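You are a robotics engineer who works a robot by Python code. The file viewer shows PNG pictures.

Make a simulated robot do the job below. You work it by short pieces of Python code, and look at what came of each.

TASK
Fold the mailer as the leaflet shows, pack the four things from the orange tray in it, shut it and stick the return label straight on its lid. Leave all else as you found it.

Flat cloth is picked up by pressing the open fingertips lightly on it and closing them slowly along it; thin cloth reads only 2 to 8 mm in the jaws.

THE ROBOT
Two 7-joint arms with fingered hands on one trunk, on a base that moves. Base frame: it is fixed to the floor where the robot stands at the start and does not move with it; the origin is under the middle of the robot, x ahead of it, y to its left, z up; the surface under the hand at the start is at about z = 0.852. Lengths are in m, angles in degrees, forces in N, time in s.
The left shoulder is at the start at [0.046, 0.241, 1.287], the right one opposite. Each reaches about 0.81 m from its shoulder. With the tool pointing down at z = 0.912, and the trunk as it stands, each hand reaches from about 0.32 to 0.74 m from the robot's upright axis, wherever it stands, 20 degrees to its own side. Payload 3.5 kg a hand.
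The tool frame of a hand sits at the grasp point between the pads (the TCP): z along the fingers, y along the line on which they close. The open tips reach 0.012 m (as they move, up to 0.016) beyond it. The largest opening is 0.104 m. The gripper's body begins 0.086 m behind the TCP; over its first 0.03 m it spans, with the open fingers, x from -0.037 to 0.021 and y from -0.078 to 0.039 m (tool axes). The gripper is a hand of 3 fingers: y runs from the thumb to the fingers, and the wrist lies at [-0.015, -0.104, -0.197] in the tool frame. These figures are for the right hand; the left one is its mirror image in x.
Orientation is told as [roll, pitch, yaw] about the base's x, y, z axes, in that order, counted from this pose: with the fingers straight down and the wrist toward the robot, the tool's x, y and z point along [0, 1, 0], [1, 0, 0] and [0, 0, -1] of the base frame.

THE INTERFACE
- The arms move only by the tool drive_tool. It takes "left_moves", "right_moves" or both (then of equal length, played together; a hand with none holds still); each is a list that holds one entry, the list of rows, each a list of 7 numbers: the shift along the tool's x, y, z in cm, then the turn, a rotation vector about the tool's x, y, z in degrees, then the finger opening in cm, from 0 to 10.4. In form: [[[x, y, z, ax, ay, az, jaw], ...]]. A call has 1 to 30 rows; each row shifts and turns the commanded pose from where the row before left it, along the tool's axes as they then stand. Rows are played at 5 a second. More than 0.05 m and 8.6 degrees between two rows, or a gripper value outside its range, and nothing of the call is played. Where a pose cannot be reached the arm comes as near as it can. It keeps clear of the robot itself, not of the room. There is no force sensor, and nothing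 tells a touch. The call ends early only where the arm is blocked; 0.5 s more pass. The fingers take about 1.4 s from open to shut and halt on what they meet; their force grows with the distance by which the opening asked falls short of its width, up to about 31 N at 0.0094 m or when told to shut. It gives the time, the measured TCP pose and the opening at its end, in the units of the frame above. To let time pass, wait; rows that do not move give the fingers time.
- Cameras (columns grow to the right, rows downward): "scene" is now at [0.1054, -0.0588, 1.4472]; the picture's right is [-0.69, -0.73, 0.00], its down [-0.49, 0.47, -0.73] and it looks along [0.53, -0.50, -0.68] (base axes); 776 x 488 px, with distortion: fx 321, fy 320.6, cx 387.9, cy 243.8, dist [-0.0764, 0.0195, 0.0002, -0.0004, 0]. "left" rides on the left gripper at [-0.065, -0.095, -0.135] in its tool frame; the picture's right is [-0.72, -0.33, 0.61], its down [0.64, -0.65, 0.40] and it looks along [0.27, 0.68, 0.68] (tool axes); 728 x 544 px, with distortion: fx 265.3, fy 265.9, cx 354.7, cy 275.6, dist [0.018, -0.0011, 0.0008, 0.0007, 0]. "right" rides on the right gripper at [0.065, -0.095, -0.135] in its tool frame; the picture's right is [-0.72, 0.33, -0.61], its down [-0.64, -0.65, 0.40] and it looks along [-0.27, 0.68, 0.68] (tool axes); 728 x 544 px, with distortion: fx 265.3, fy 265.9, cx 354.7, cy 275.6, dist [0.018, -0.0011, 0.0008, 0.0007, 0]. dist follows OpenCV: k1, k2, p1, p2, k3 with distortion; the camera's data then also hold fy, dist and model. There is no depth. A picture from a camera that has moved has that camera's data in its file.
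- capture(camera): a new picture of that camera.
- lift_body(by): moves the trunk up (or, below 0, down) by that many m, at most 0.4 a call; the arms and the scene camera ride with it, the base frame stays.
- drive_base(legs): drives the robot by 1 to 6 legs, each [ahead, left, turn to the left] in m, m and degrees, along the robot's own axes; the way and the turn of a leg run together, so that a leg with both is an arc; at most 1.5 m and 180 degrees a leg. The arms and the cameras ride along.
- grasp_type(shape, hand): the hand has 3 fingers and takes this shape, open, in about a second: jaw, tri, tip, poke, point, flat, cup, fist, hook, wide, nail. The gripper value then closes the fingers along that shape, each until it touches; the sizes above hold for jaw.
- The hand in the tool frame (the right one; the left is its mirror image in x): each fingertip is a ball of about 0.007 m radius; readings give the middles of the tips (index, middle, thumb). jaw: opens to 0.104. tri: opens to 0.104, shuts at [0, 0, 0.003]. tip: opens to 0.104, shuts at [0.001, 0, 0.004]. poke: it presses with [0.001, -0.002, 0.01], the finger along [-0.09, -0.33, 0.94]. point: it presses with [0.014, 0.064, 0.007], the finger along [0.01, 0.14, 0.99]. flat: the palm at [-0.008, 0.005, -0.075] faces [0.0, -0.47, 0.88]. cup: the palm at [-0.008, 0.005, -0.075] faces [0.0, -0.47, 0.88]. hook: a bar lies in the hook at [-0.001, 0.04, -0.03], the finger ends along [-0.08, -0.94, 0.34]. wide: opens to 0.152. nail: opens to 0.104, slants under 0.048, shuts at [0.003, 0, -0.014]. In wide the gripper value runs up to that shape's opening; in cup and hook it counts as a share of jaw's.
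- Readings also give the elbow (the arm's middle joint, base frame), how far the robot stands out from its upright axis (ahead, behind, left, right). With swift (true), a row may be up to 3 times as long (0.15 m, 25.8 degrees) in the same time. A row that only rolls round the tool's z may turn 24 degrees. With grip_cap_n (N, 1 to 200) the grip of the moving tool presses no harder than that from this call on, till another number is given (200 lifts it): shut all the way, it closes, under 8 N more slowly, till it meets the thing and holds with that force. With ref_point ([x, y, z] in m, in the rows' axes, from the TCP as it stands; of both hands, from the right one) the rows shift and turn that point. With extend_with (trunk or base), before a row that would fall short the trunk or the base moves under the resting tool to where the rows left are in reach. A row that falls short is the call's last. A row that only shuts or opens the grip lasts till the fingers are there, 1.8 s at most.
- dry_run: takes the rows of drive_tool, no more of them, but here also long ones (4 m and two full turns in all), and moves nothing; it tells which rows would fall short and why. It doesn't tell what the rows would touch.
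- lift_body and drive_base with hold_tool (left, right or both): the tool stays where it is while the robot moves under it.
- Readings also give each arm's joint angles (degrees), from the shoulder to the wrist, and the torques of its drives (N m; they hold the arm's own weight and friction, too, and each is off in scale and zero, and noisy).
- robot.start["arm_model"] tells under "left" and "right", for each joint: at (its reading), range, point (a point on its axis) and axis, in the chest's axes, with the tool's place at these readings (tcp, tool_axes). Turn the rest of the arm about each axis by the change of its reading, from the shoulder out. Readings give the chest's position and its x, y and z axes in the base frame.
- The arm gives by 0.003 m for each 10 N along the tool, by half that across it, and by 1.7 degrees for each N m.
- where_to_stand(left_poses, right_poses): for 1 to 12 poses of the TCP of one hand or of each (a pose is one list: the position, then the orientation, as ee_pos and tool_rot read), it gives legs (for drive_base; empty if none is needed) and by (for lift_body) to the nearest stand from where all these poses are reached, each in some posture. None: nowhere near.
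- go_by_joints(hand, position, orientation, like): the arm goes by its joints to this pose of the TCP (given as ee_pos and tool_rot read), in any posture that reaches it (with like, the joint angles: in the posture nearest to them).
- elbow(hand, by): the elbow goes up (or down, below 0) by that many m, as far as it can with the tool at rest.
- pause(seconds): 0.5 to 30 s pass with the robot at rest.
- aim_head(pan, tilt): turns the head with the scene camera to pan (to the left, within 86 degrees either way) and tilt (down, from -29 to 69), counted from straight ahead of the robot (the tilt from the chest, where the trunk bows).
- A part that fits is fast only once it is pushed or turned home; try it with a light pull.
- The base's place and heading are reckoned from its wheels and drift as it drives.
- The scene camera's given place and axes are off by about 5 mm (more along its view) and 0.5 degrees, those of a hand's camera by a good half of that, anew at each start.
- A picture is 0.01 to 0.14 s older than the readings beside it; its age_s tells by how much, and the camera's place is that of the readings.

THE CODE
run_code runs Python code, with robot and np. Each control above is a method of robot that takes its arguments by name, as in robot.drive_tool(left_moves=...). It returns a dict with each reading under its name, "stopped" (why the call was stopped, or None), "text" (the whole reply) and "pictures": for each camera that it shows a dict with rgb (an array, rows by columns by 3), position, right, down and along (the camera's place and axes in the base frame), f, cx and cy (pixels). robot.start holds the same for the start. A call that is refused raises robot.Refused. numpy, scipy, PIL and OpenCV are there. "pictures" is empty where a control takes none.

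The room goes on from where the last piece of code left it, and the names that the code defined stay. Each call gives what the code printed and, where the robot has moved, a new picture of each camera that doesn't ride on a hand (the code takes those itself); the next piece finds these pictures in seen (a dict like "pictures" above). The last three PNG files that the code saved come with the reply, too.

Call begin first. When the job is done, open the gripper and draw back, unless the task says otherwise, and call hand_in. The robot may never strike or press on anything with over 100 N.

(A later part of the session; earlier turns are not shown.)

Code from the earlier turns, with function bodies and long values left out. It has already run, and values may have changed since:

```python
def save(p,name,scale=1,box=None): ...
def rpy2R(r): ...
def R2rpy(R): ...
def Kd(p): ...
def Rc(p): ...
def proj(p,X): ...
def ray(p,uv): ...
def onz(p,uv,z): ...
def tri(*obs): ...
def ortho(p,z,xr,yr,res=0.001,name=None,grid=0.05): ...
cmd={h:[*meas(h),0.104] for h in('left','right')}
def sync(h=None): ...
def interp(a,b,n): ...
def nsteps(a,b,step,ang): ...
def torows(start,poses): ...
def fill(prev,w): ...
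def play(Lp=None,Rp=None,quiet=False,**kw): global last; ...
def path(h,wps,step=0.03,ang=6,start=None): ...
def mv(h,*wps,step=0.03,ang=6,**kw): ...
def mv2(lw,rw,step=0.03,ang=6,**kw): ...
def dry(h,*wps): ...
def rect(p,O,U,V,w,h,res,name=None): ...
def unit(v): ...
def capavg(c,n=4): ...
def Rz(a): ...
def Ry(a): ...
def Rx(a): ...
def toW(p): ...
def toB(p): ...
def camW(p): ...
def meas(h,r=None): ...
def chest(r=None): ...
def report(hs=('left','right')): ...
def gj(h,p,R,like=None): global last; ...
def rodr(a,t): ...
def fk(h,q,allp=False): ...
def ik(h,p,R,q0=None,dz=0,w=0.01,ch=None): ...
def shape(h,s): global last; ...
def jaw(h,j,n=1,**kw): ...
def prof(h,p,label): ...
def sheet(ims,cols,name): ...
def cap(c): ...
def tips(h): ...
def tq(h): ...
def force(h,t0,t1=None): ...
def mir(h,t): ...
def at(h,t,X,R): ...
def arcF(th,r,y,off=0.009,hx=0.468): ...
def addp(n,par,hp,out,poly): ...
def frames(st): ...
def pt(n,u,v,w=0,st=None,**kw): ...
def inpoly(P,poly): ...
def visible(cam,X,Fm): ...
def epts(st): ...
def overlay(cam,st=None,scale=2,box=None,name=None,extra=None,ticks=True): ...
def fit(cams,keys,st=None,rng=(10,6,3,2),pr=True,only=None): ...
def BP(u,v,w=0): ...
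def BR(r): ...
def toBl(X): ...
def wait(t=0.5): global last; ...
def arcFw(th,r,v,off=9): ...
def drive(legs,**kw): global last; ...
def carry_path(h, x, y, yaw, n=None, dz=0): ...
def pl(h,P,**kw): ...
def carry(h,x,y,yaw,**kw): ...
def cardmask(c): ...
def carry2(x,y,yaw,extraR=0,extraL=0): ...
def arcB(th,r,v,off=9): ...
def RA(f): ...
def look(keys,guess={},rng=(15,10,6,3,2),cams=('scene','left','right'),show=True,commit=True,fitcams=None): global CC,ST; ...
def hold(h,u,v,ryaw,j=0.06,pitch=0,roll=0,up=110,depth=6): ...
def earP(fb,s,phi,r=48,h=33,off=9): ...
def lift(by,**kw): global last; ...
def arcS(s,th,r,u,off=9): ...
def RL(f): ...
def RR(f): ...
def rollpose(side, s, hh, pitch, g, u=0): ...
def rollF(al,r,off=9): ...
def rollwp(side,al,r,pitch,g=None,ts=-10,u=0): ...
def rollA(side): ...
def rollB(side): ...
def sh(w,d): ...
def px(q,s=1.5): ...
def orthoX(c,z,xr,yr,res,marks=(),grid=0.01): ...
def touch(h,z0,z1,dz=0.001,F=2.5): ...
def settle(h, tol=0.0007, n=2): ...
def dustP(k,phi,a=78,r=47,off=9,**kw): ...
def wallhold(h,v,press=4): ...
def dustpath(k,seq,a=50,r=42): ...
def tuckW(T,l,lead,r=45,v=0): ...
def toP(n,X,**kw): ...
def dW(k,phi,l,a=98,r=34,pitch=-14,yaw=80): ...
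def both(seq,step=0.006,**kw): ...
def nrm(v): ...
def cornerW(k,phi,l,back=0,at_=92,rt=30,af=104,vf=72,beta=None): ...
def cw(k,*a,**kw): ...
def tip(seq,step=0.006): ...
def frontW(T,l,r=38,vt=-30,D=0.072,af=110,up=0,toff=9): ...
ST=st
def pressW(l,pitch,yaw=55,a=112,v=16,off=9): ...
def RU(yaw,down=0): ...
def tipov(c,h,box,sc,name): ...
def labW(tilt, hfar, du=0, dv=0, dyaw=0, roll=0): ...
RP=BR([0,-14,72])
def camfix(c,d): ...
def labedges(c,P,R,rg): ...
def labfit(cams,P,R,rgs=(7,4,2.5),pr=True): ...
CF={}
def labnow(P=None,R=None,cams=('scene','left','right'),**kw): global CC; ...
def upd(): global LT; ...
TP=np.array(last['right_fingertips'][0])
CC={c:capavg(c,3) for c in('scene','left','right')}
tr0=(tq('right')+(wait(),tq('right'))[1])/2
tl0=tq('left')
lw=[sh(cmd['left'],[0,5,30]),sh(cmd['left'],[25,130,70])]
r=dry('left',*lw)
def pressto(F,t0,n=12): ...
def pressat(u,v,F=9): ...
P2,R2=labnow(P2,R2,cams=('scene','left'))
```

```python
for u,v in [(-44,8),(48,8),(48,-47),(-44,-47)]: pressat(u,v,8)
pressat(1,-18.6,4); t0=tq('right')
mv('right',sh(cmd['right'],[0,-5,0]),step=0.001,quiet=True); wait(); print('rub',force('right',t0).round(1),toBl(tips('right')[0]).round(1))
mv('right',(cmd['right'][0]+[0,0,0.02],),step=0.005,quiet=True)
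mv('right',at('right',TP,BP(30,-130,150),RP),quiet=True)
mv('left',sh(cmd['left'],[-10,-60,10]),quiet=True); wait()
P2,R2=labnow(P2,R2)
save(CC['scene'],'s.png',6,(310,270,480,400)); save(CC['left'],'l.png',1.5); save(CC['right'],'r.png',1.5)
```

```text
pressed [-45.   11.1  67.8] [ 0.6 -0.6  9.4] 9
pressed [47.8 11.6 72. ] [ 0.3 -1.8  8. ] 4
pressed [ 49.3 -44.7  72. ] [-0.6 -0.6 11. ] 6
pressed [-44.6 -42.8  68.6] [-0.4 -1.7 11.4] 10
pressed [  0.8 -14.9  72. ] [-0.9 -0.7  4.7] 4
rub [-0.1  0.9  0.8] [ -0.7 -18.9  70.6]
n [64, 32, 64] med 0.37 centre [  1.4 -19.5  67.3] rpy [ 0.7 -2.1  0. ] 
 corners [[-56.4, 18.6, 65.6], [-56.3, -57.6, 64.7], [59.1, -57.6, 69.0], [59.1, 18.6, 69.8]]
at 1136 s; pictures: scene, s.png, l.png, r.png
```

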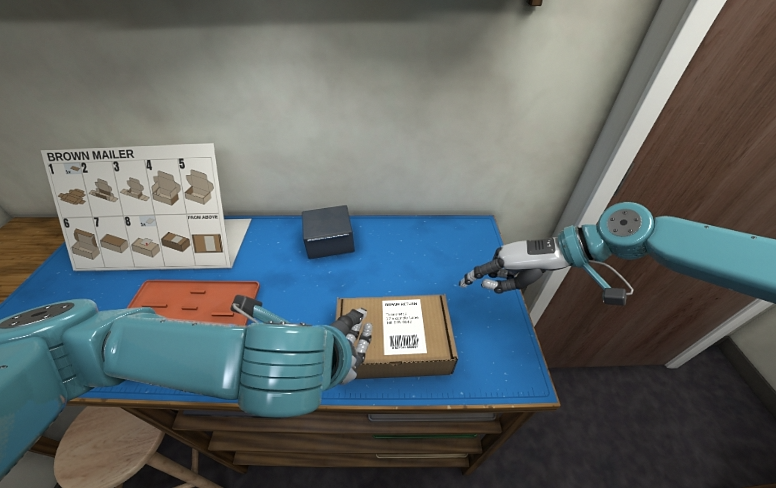

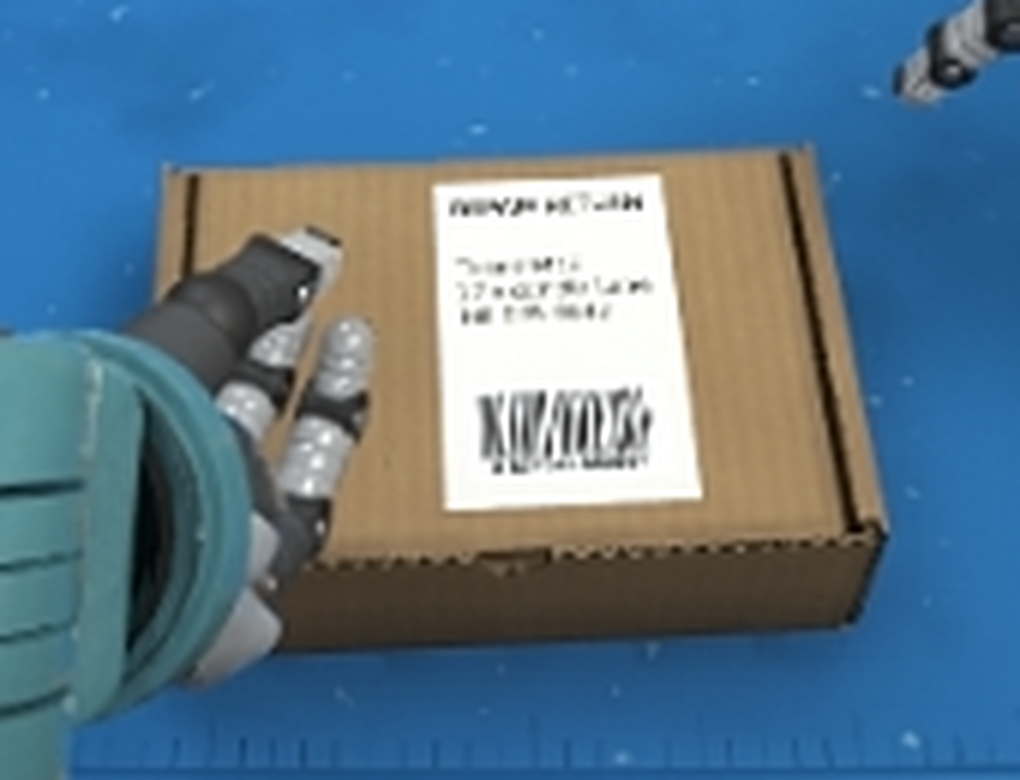

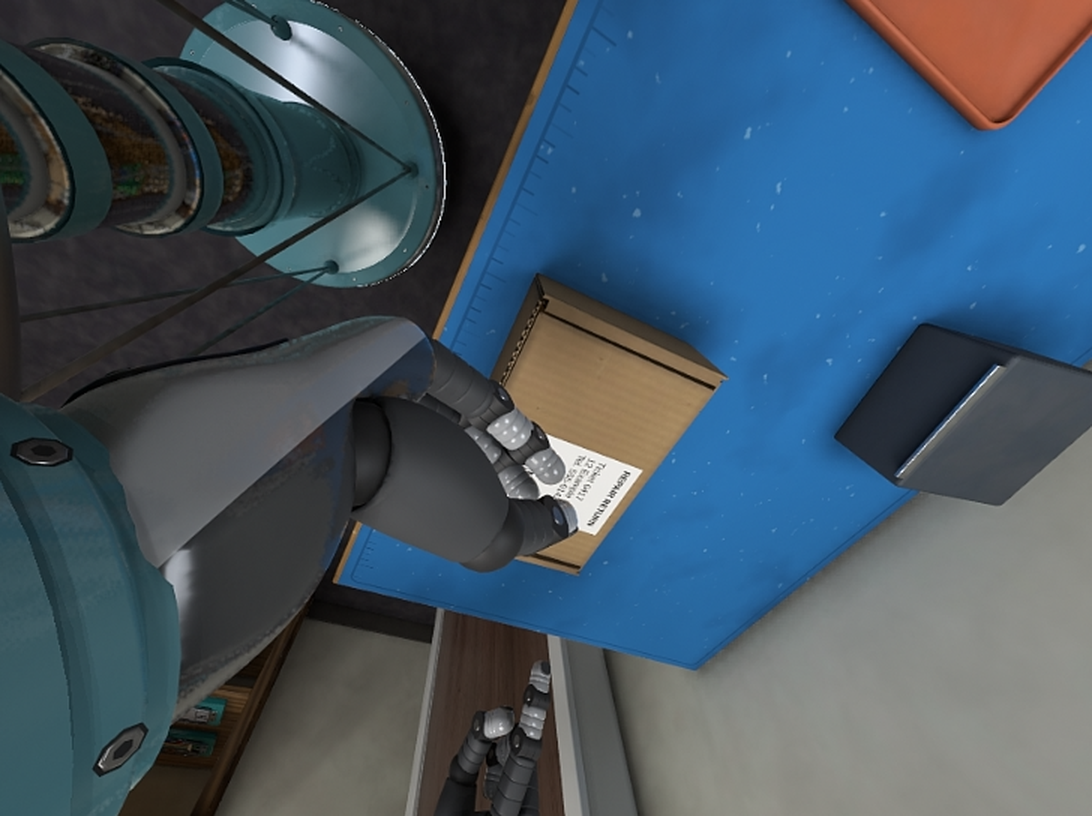

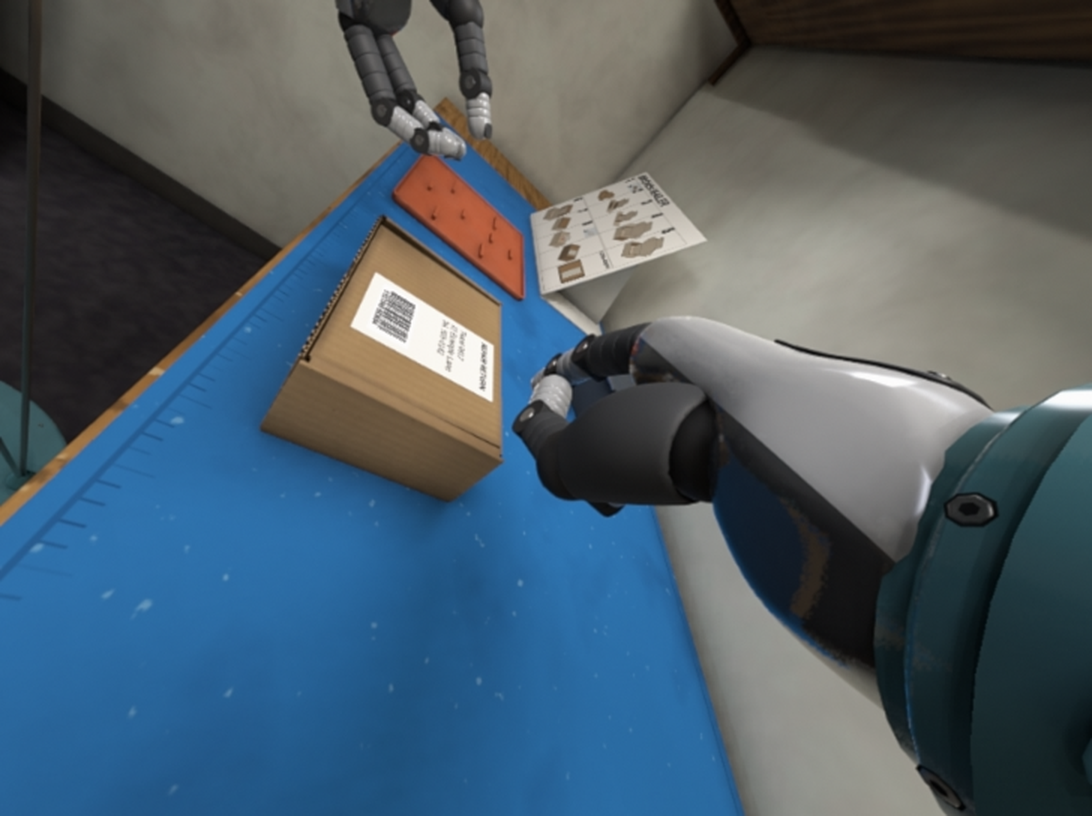

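```python
lw=(np.array([0.50,0.33,1.10]),cmd['left'][1]); rw=(np.array([0.52,-0.17,1.08]),BR([0,-14,55]))
rl=dry('left',lw); rr=dry('right',rw)
if 'every row' in rl['text']: mv('left',lw,quiet=True)
if 'every row' in rr['text']: mv('right',rw,quiet=True)
shape('right','jaw'); jaw('left',0.104,grip_cap_n=200,quiet=True); wait(10)
s=capavg('scene',4); save(s,'s.png',2)
def BO(c,z):
    U=Rz(ST['yaw'])@[0,-1,0]; V=Rz(ST['yaw'])@[1,0,0]
    return rect(c,BP(-90,130,z),U,V,0.26,0.18,0.00028)
BO(camfix(s,CF['scene']),68).save('o.png')
save(capavg('right',3),'r.png',1.5); report()
```

```text
left hand would fall short: row 1 (row 1: joint 4 at its end (1 is at the shoulder); short by 0.111 m and 0.0 degrees; the last pose is in reach with the trunk moved by 0.05 m; with extend_with the robot looks for a place from which the rows are in reach)
left fingertips at the last pose, as now bent (base frame): [[0.348, -0.293, 1.087], [0.336, -0.305, 1.088], [0.35, -0.301, 1.109]]
every row is in reach
right fingertips at the last pose, as now bent (base frame): [[0.164, -0.694, 1.094], [0.109, -0.757, 1.133], [0.131, -0.71, 1.113]]
right jaw [[0.0059, 0.0591, 0.0027], [-0.011, 0.0503, 0.0039], [0.0022, -0.0526, 0.0038]] 0.0956
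left pos [0.486  0.1424 1.0318] rpy [  9.6  70.1 173.4] gap 0.0975 err mm [ 1.2 -0.4 -1.6] deg [-0.2 -0.1  0.1] q [59.6, 29.3, -83.5, 136.5, 28.7, -94.3, -101.9]
right pos [ 0.5188 -0.1653  1.0797] rpy [ -0.1 -13.4  61.3] gap 0.104 err mm [-1.2  4.7 -0.3] deg [-0.6  0.2 -0.3] q [87.7, 86.0, -94.3, 122.5, 111.0, -36.0, -35.5]
at 1159 s; pictures: scene, s.png, o.png, r.png
```

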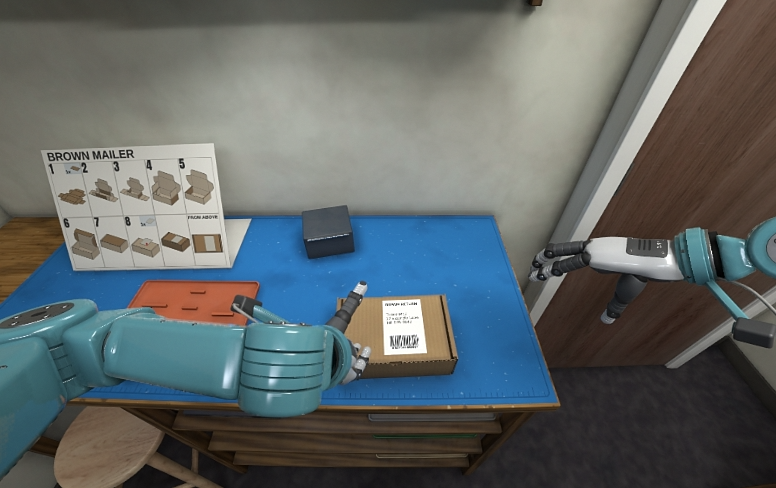

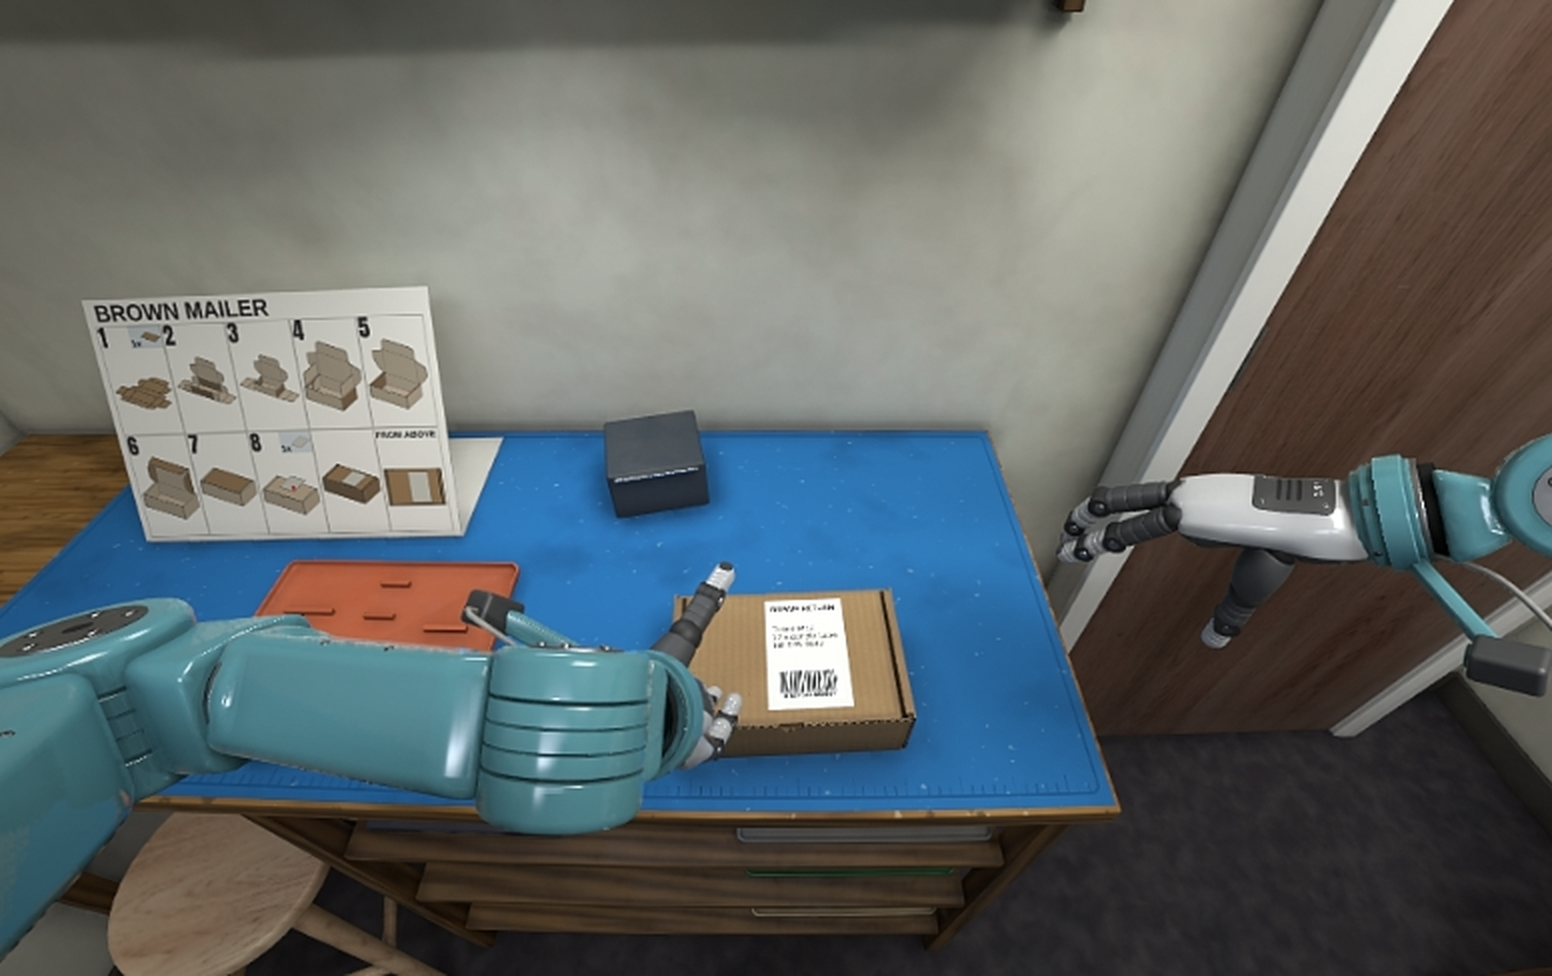

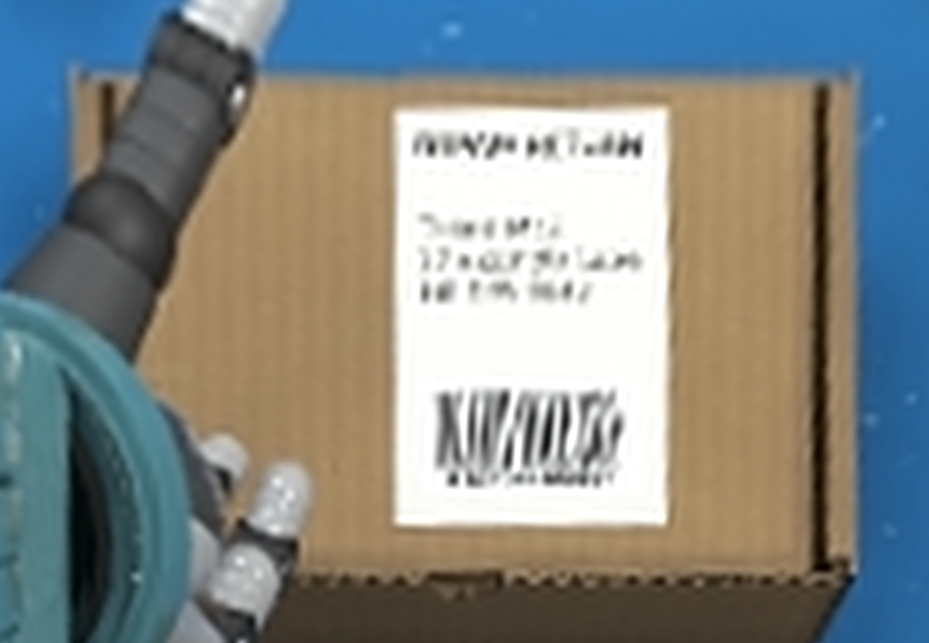

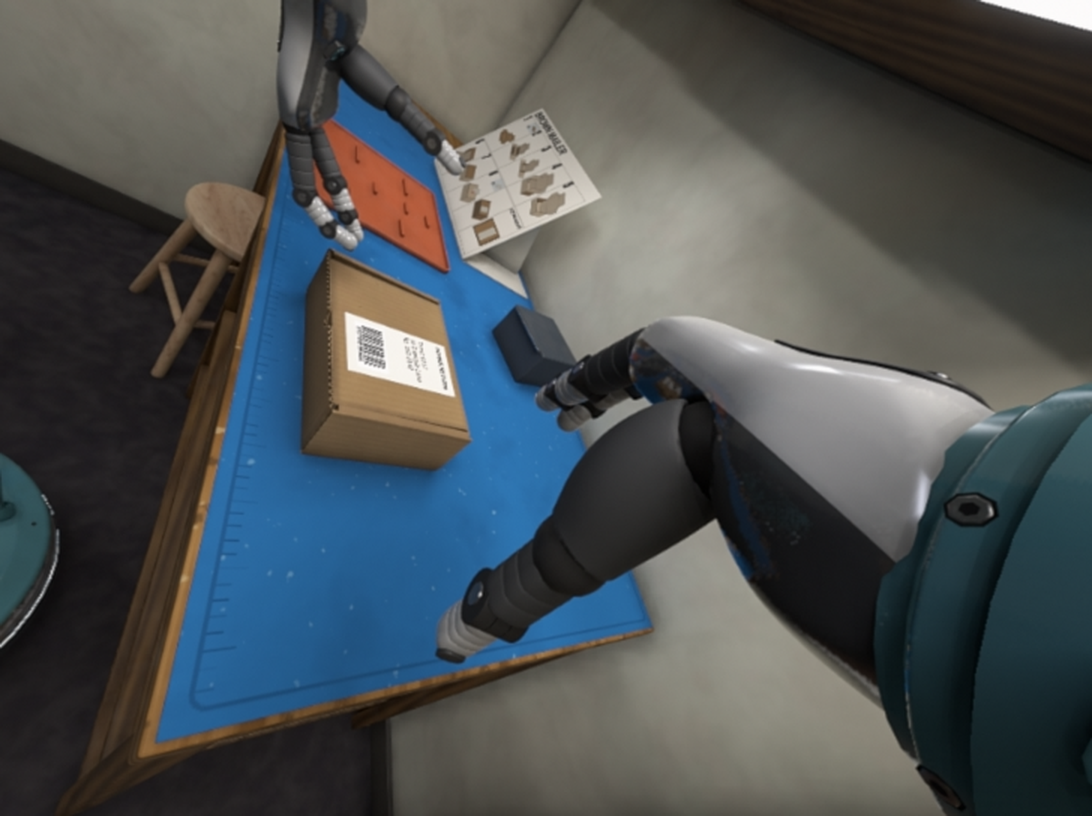

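```python
lw=[(np.array([0.55,0.17,1.07]),cmd['left'][1]),(np.array([0.57,0.35,1.08]),cmd['left'][1])]
rl=dry('left',*lw)
if 'every row' in rl['text']: mv('left',*lw)
wait(3)
s=capavg('scene',4); save(s,'s.png',2)
BO(camfix(s,CF['scene']),68).save('o.png')
save(capavg('right',3),'r.png',4,(170,140,340,330))
```

```text
every row is in reach
left fingertips at the last pose, as now bent (base frame): [[0.405, -0.299, 1.023], [0.394, -0.312, 1.023], [0.433, -0.326, 1.135]]
left pos [0.5688 0.3484 1.0795] rpy [  9.8  70.1 173.5] gap 0.0975 err mm [-1.2 -1.6 -0.5] deg [-0.2 -0.1  0.1] q [64.7, 68.2, -68.7, 128.0, 58.8, -64.0, -137.0]
at 1171 s; pictures: scene, s.png, o.png, r.png
```

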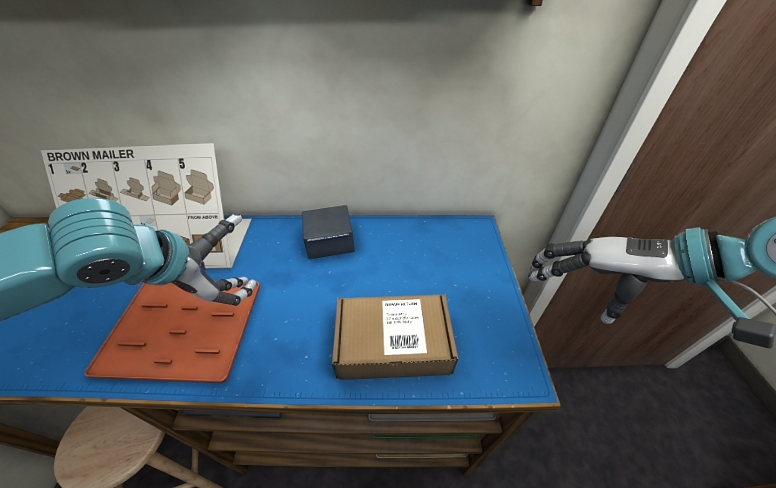

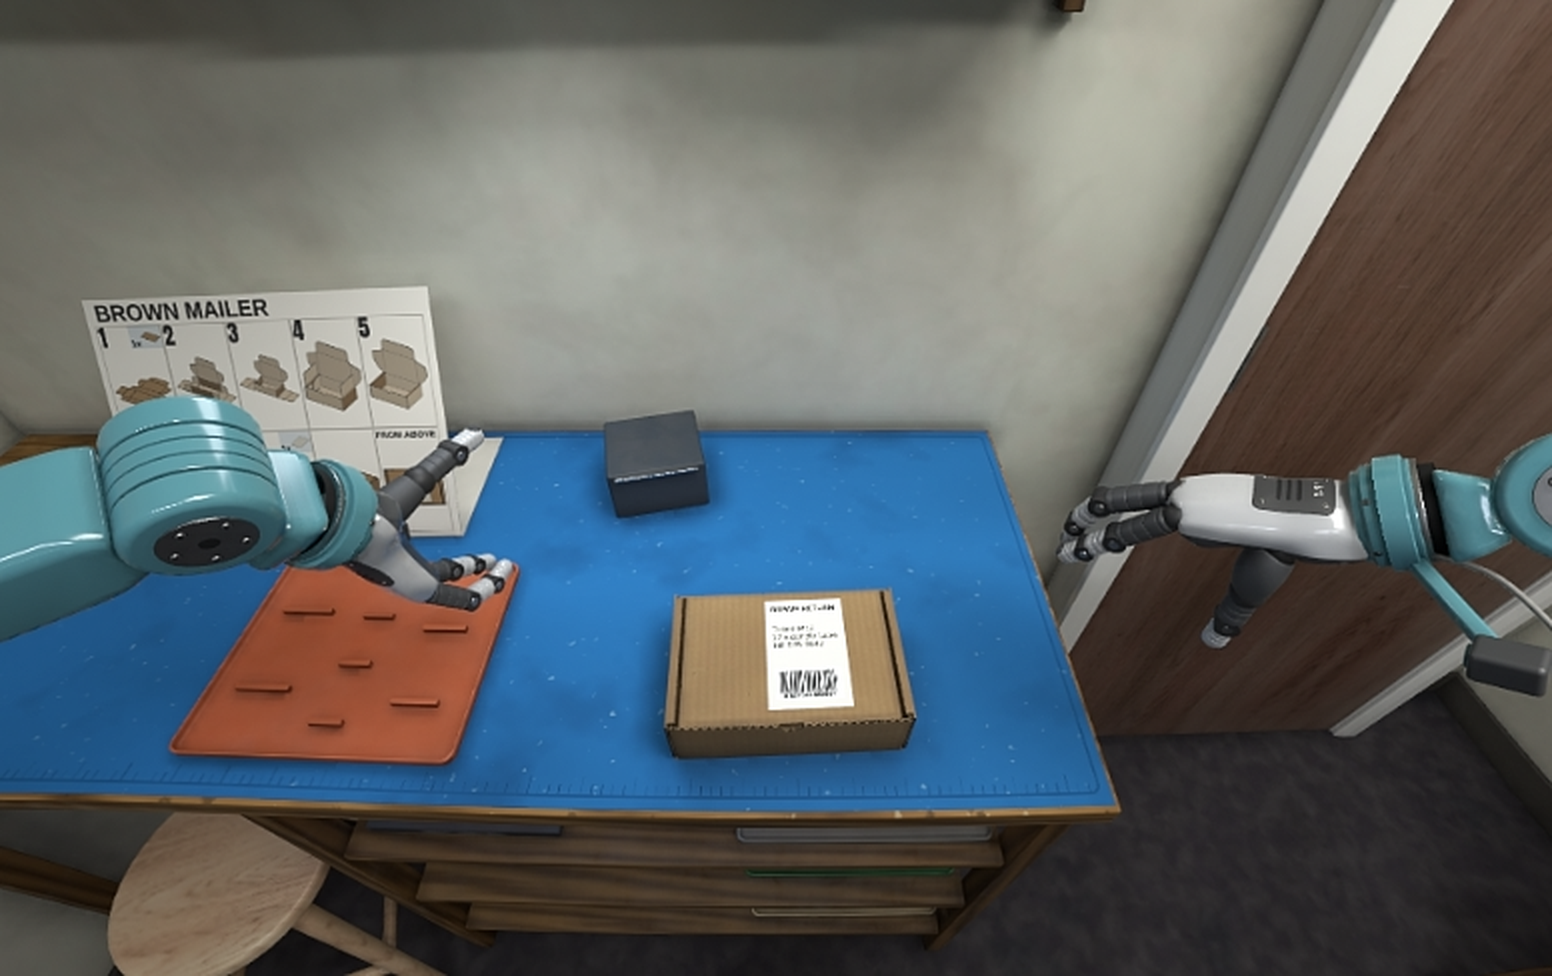

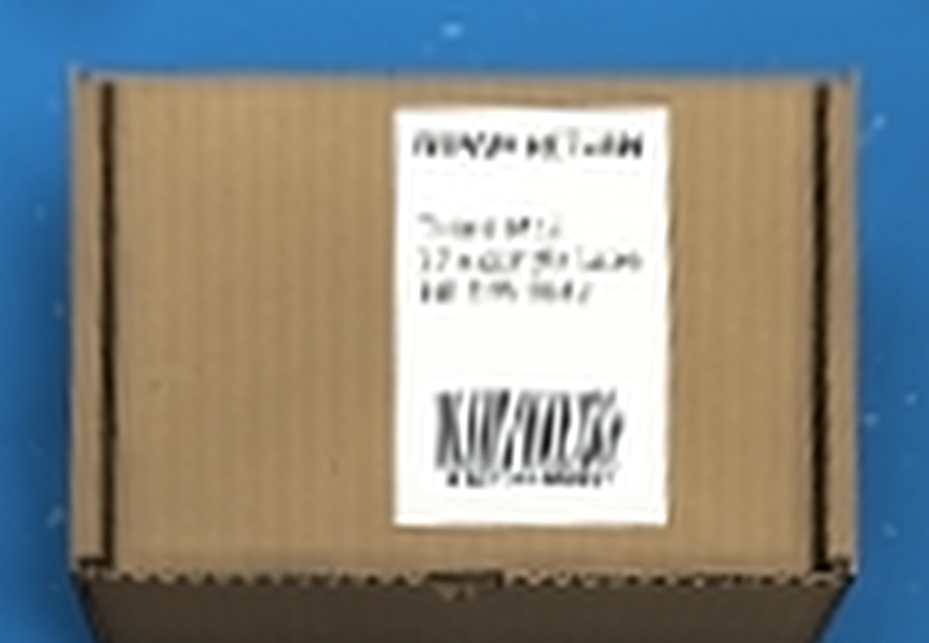

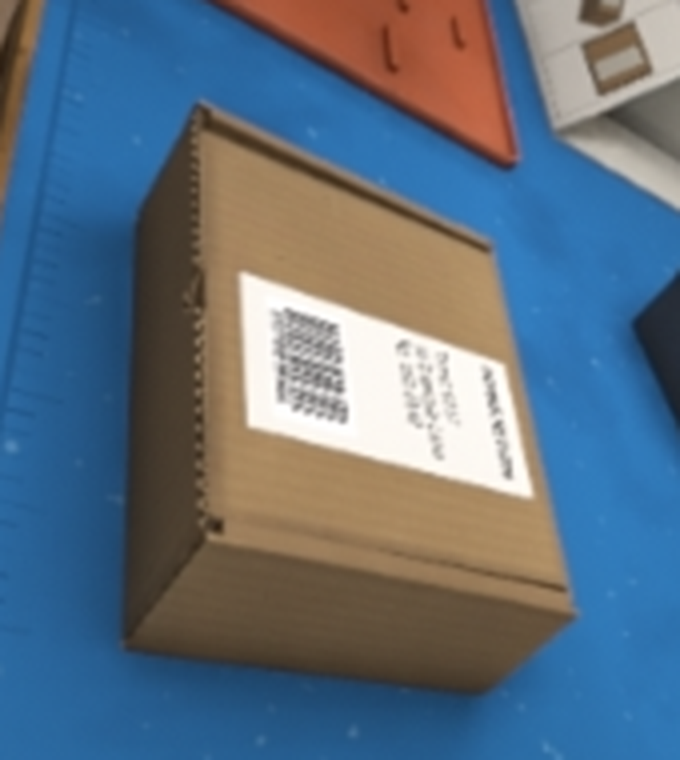

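Request:
hand_in()

```text
Handed in.
```

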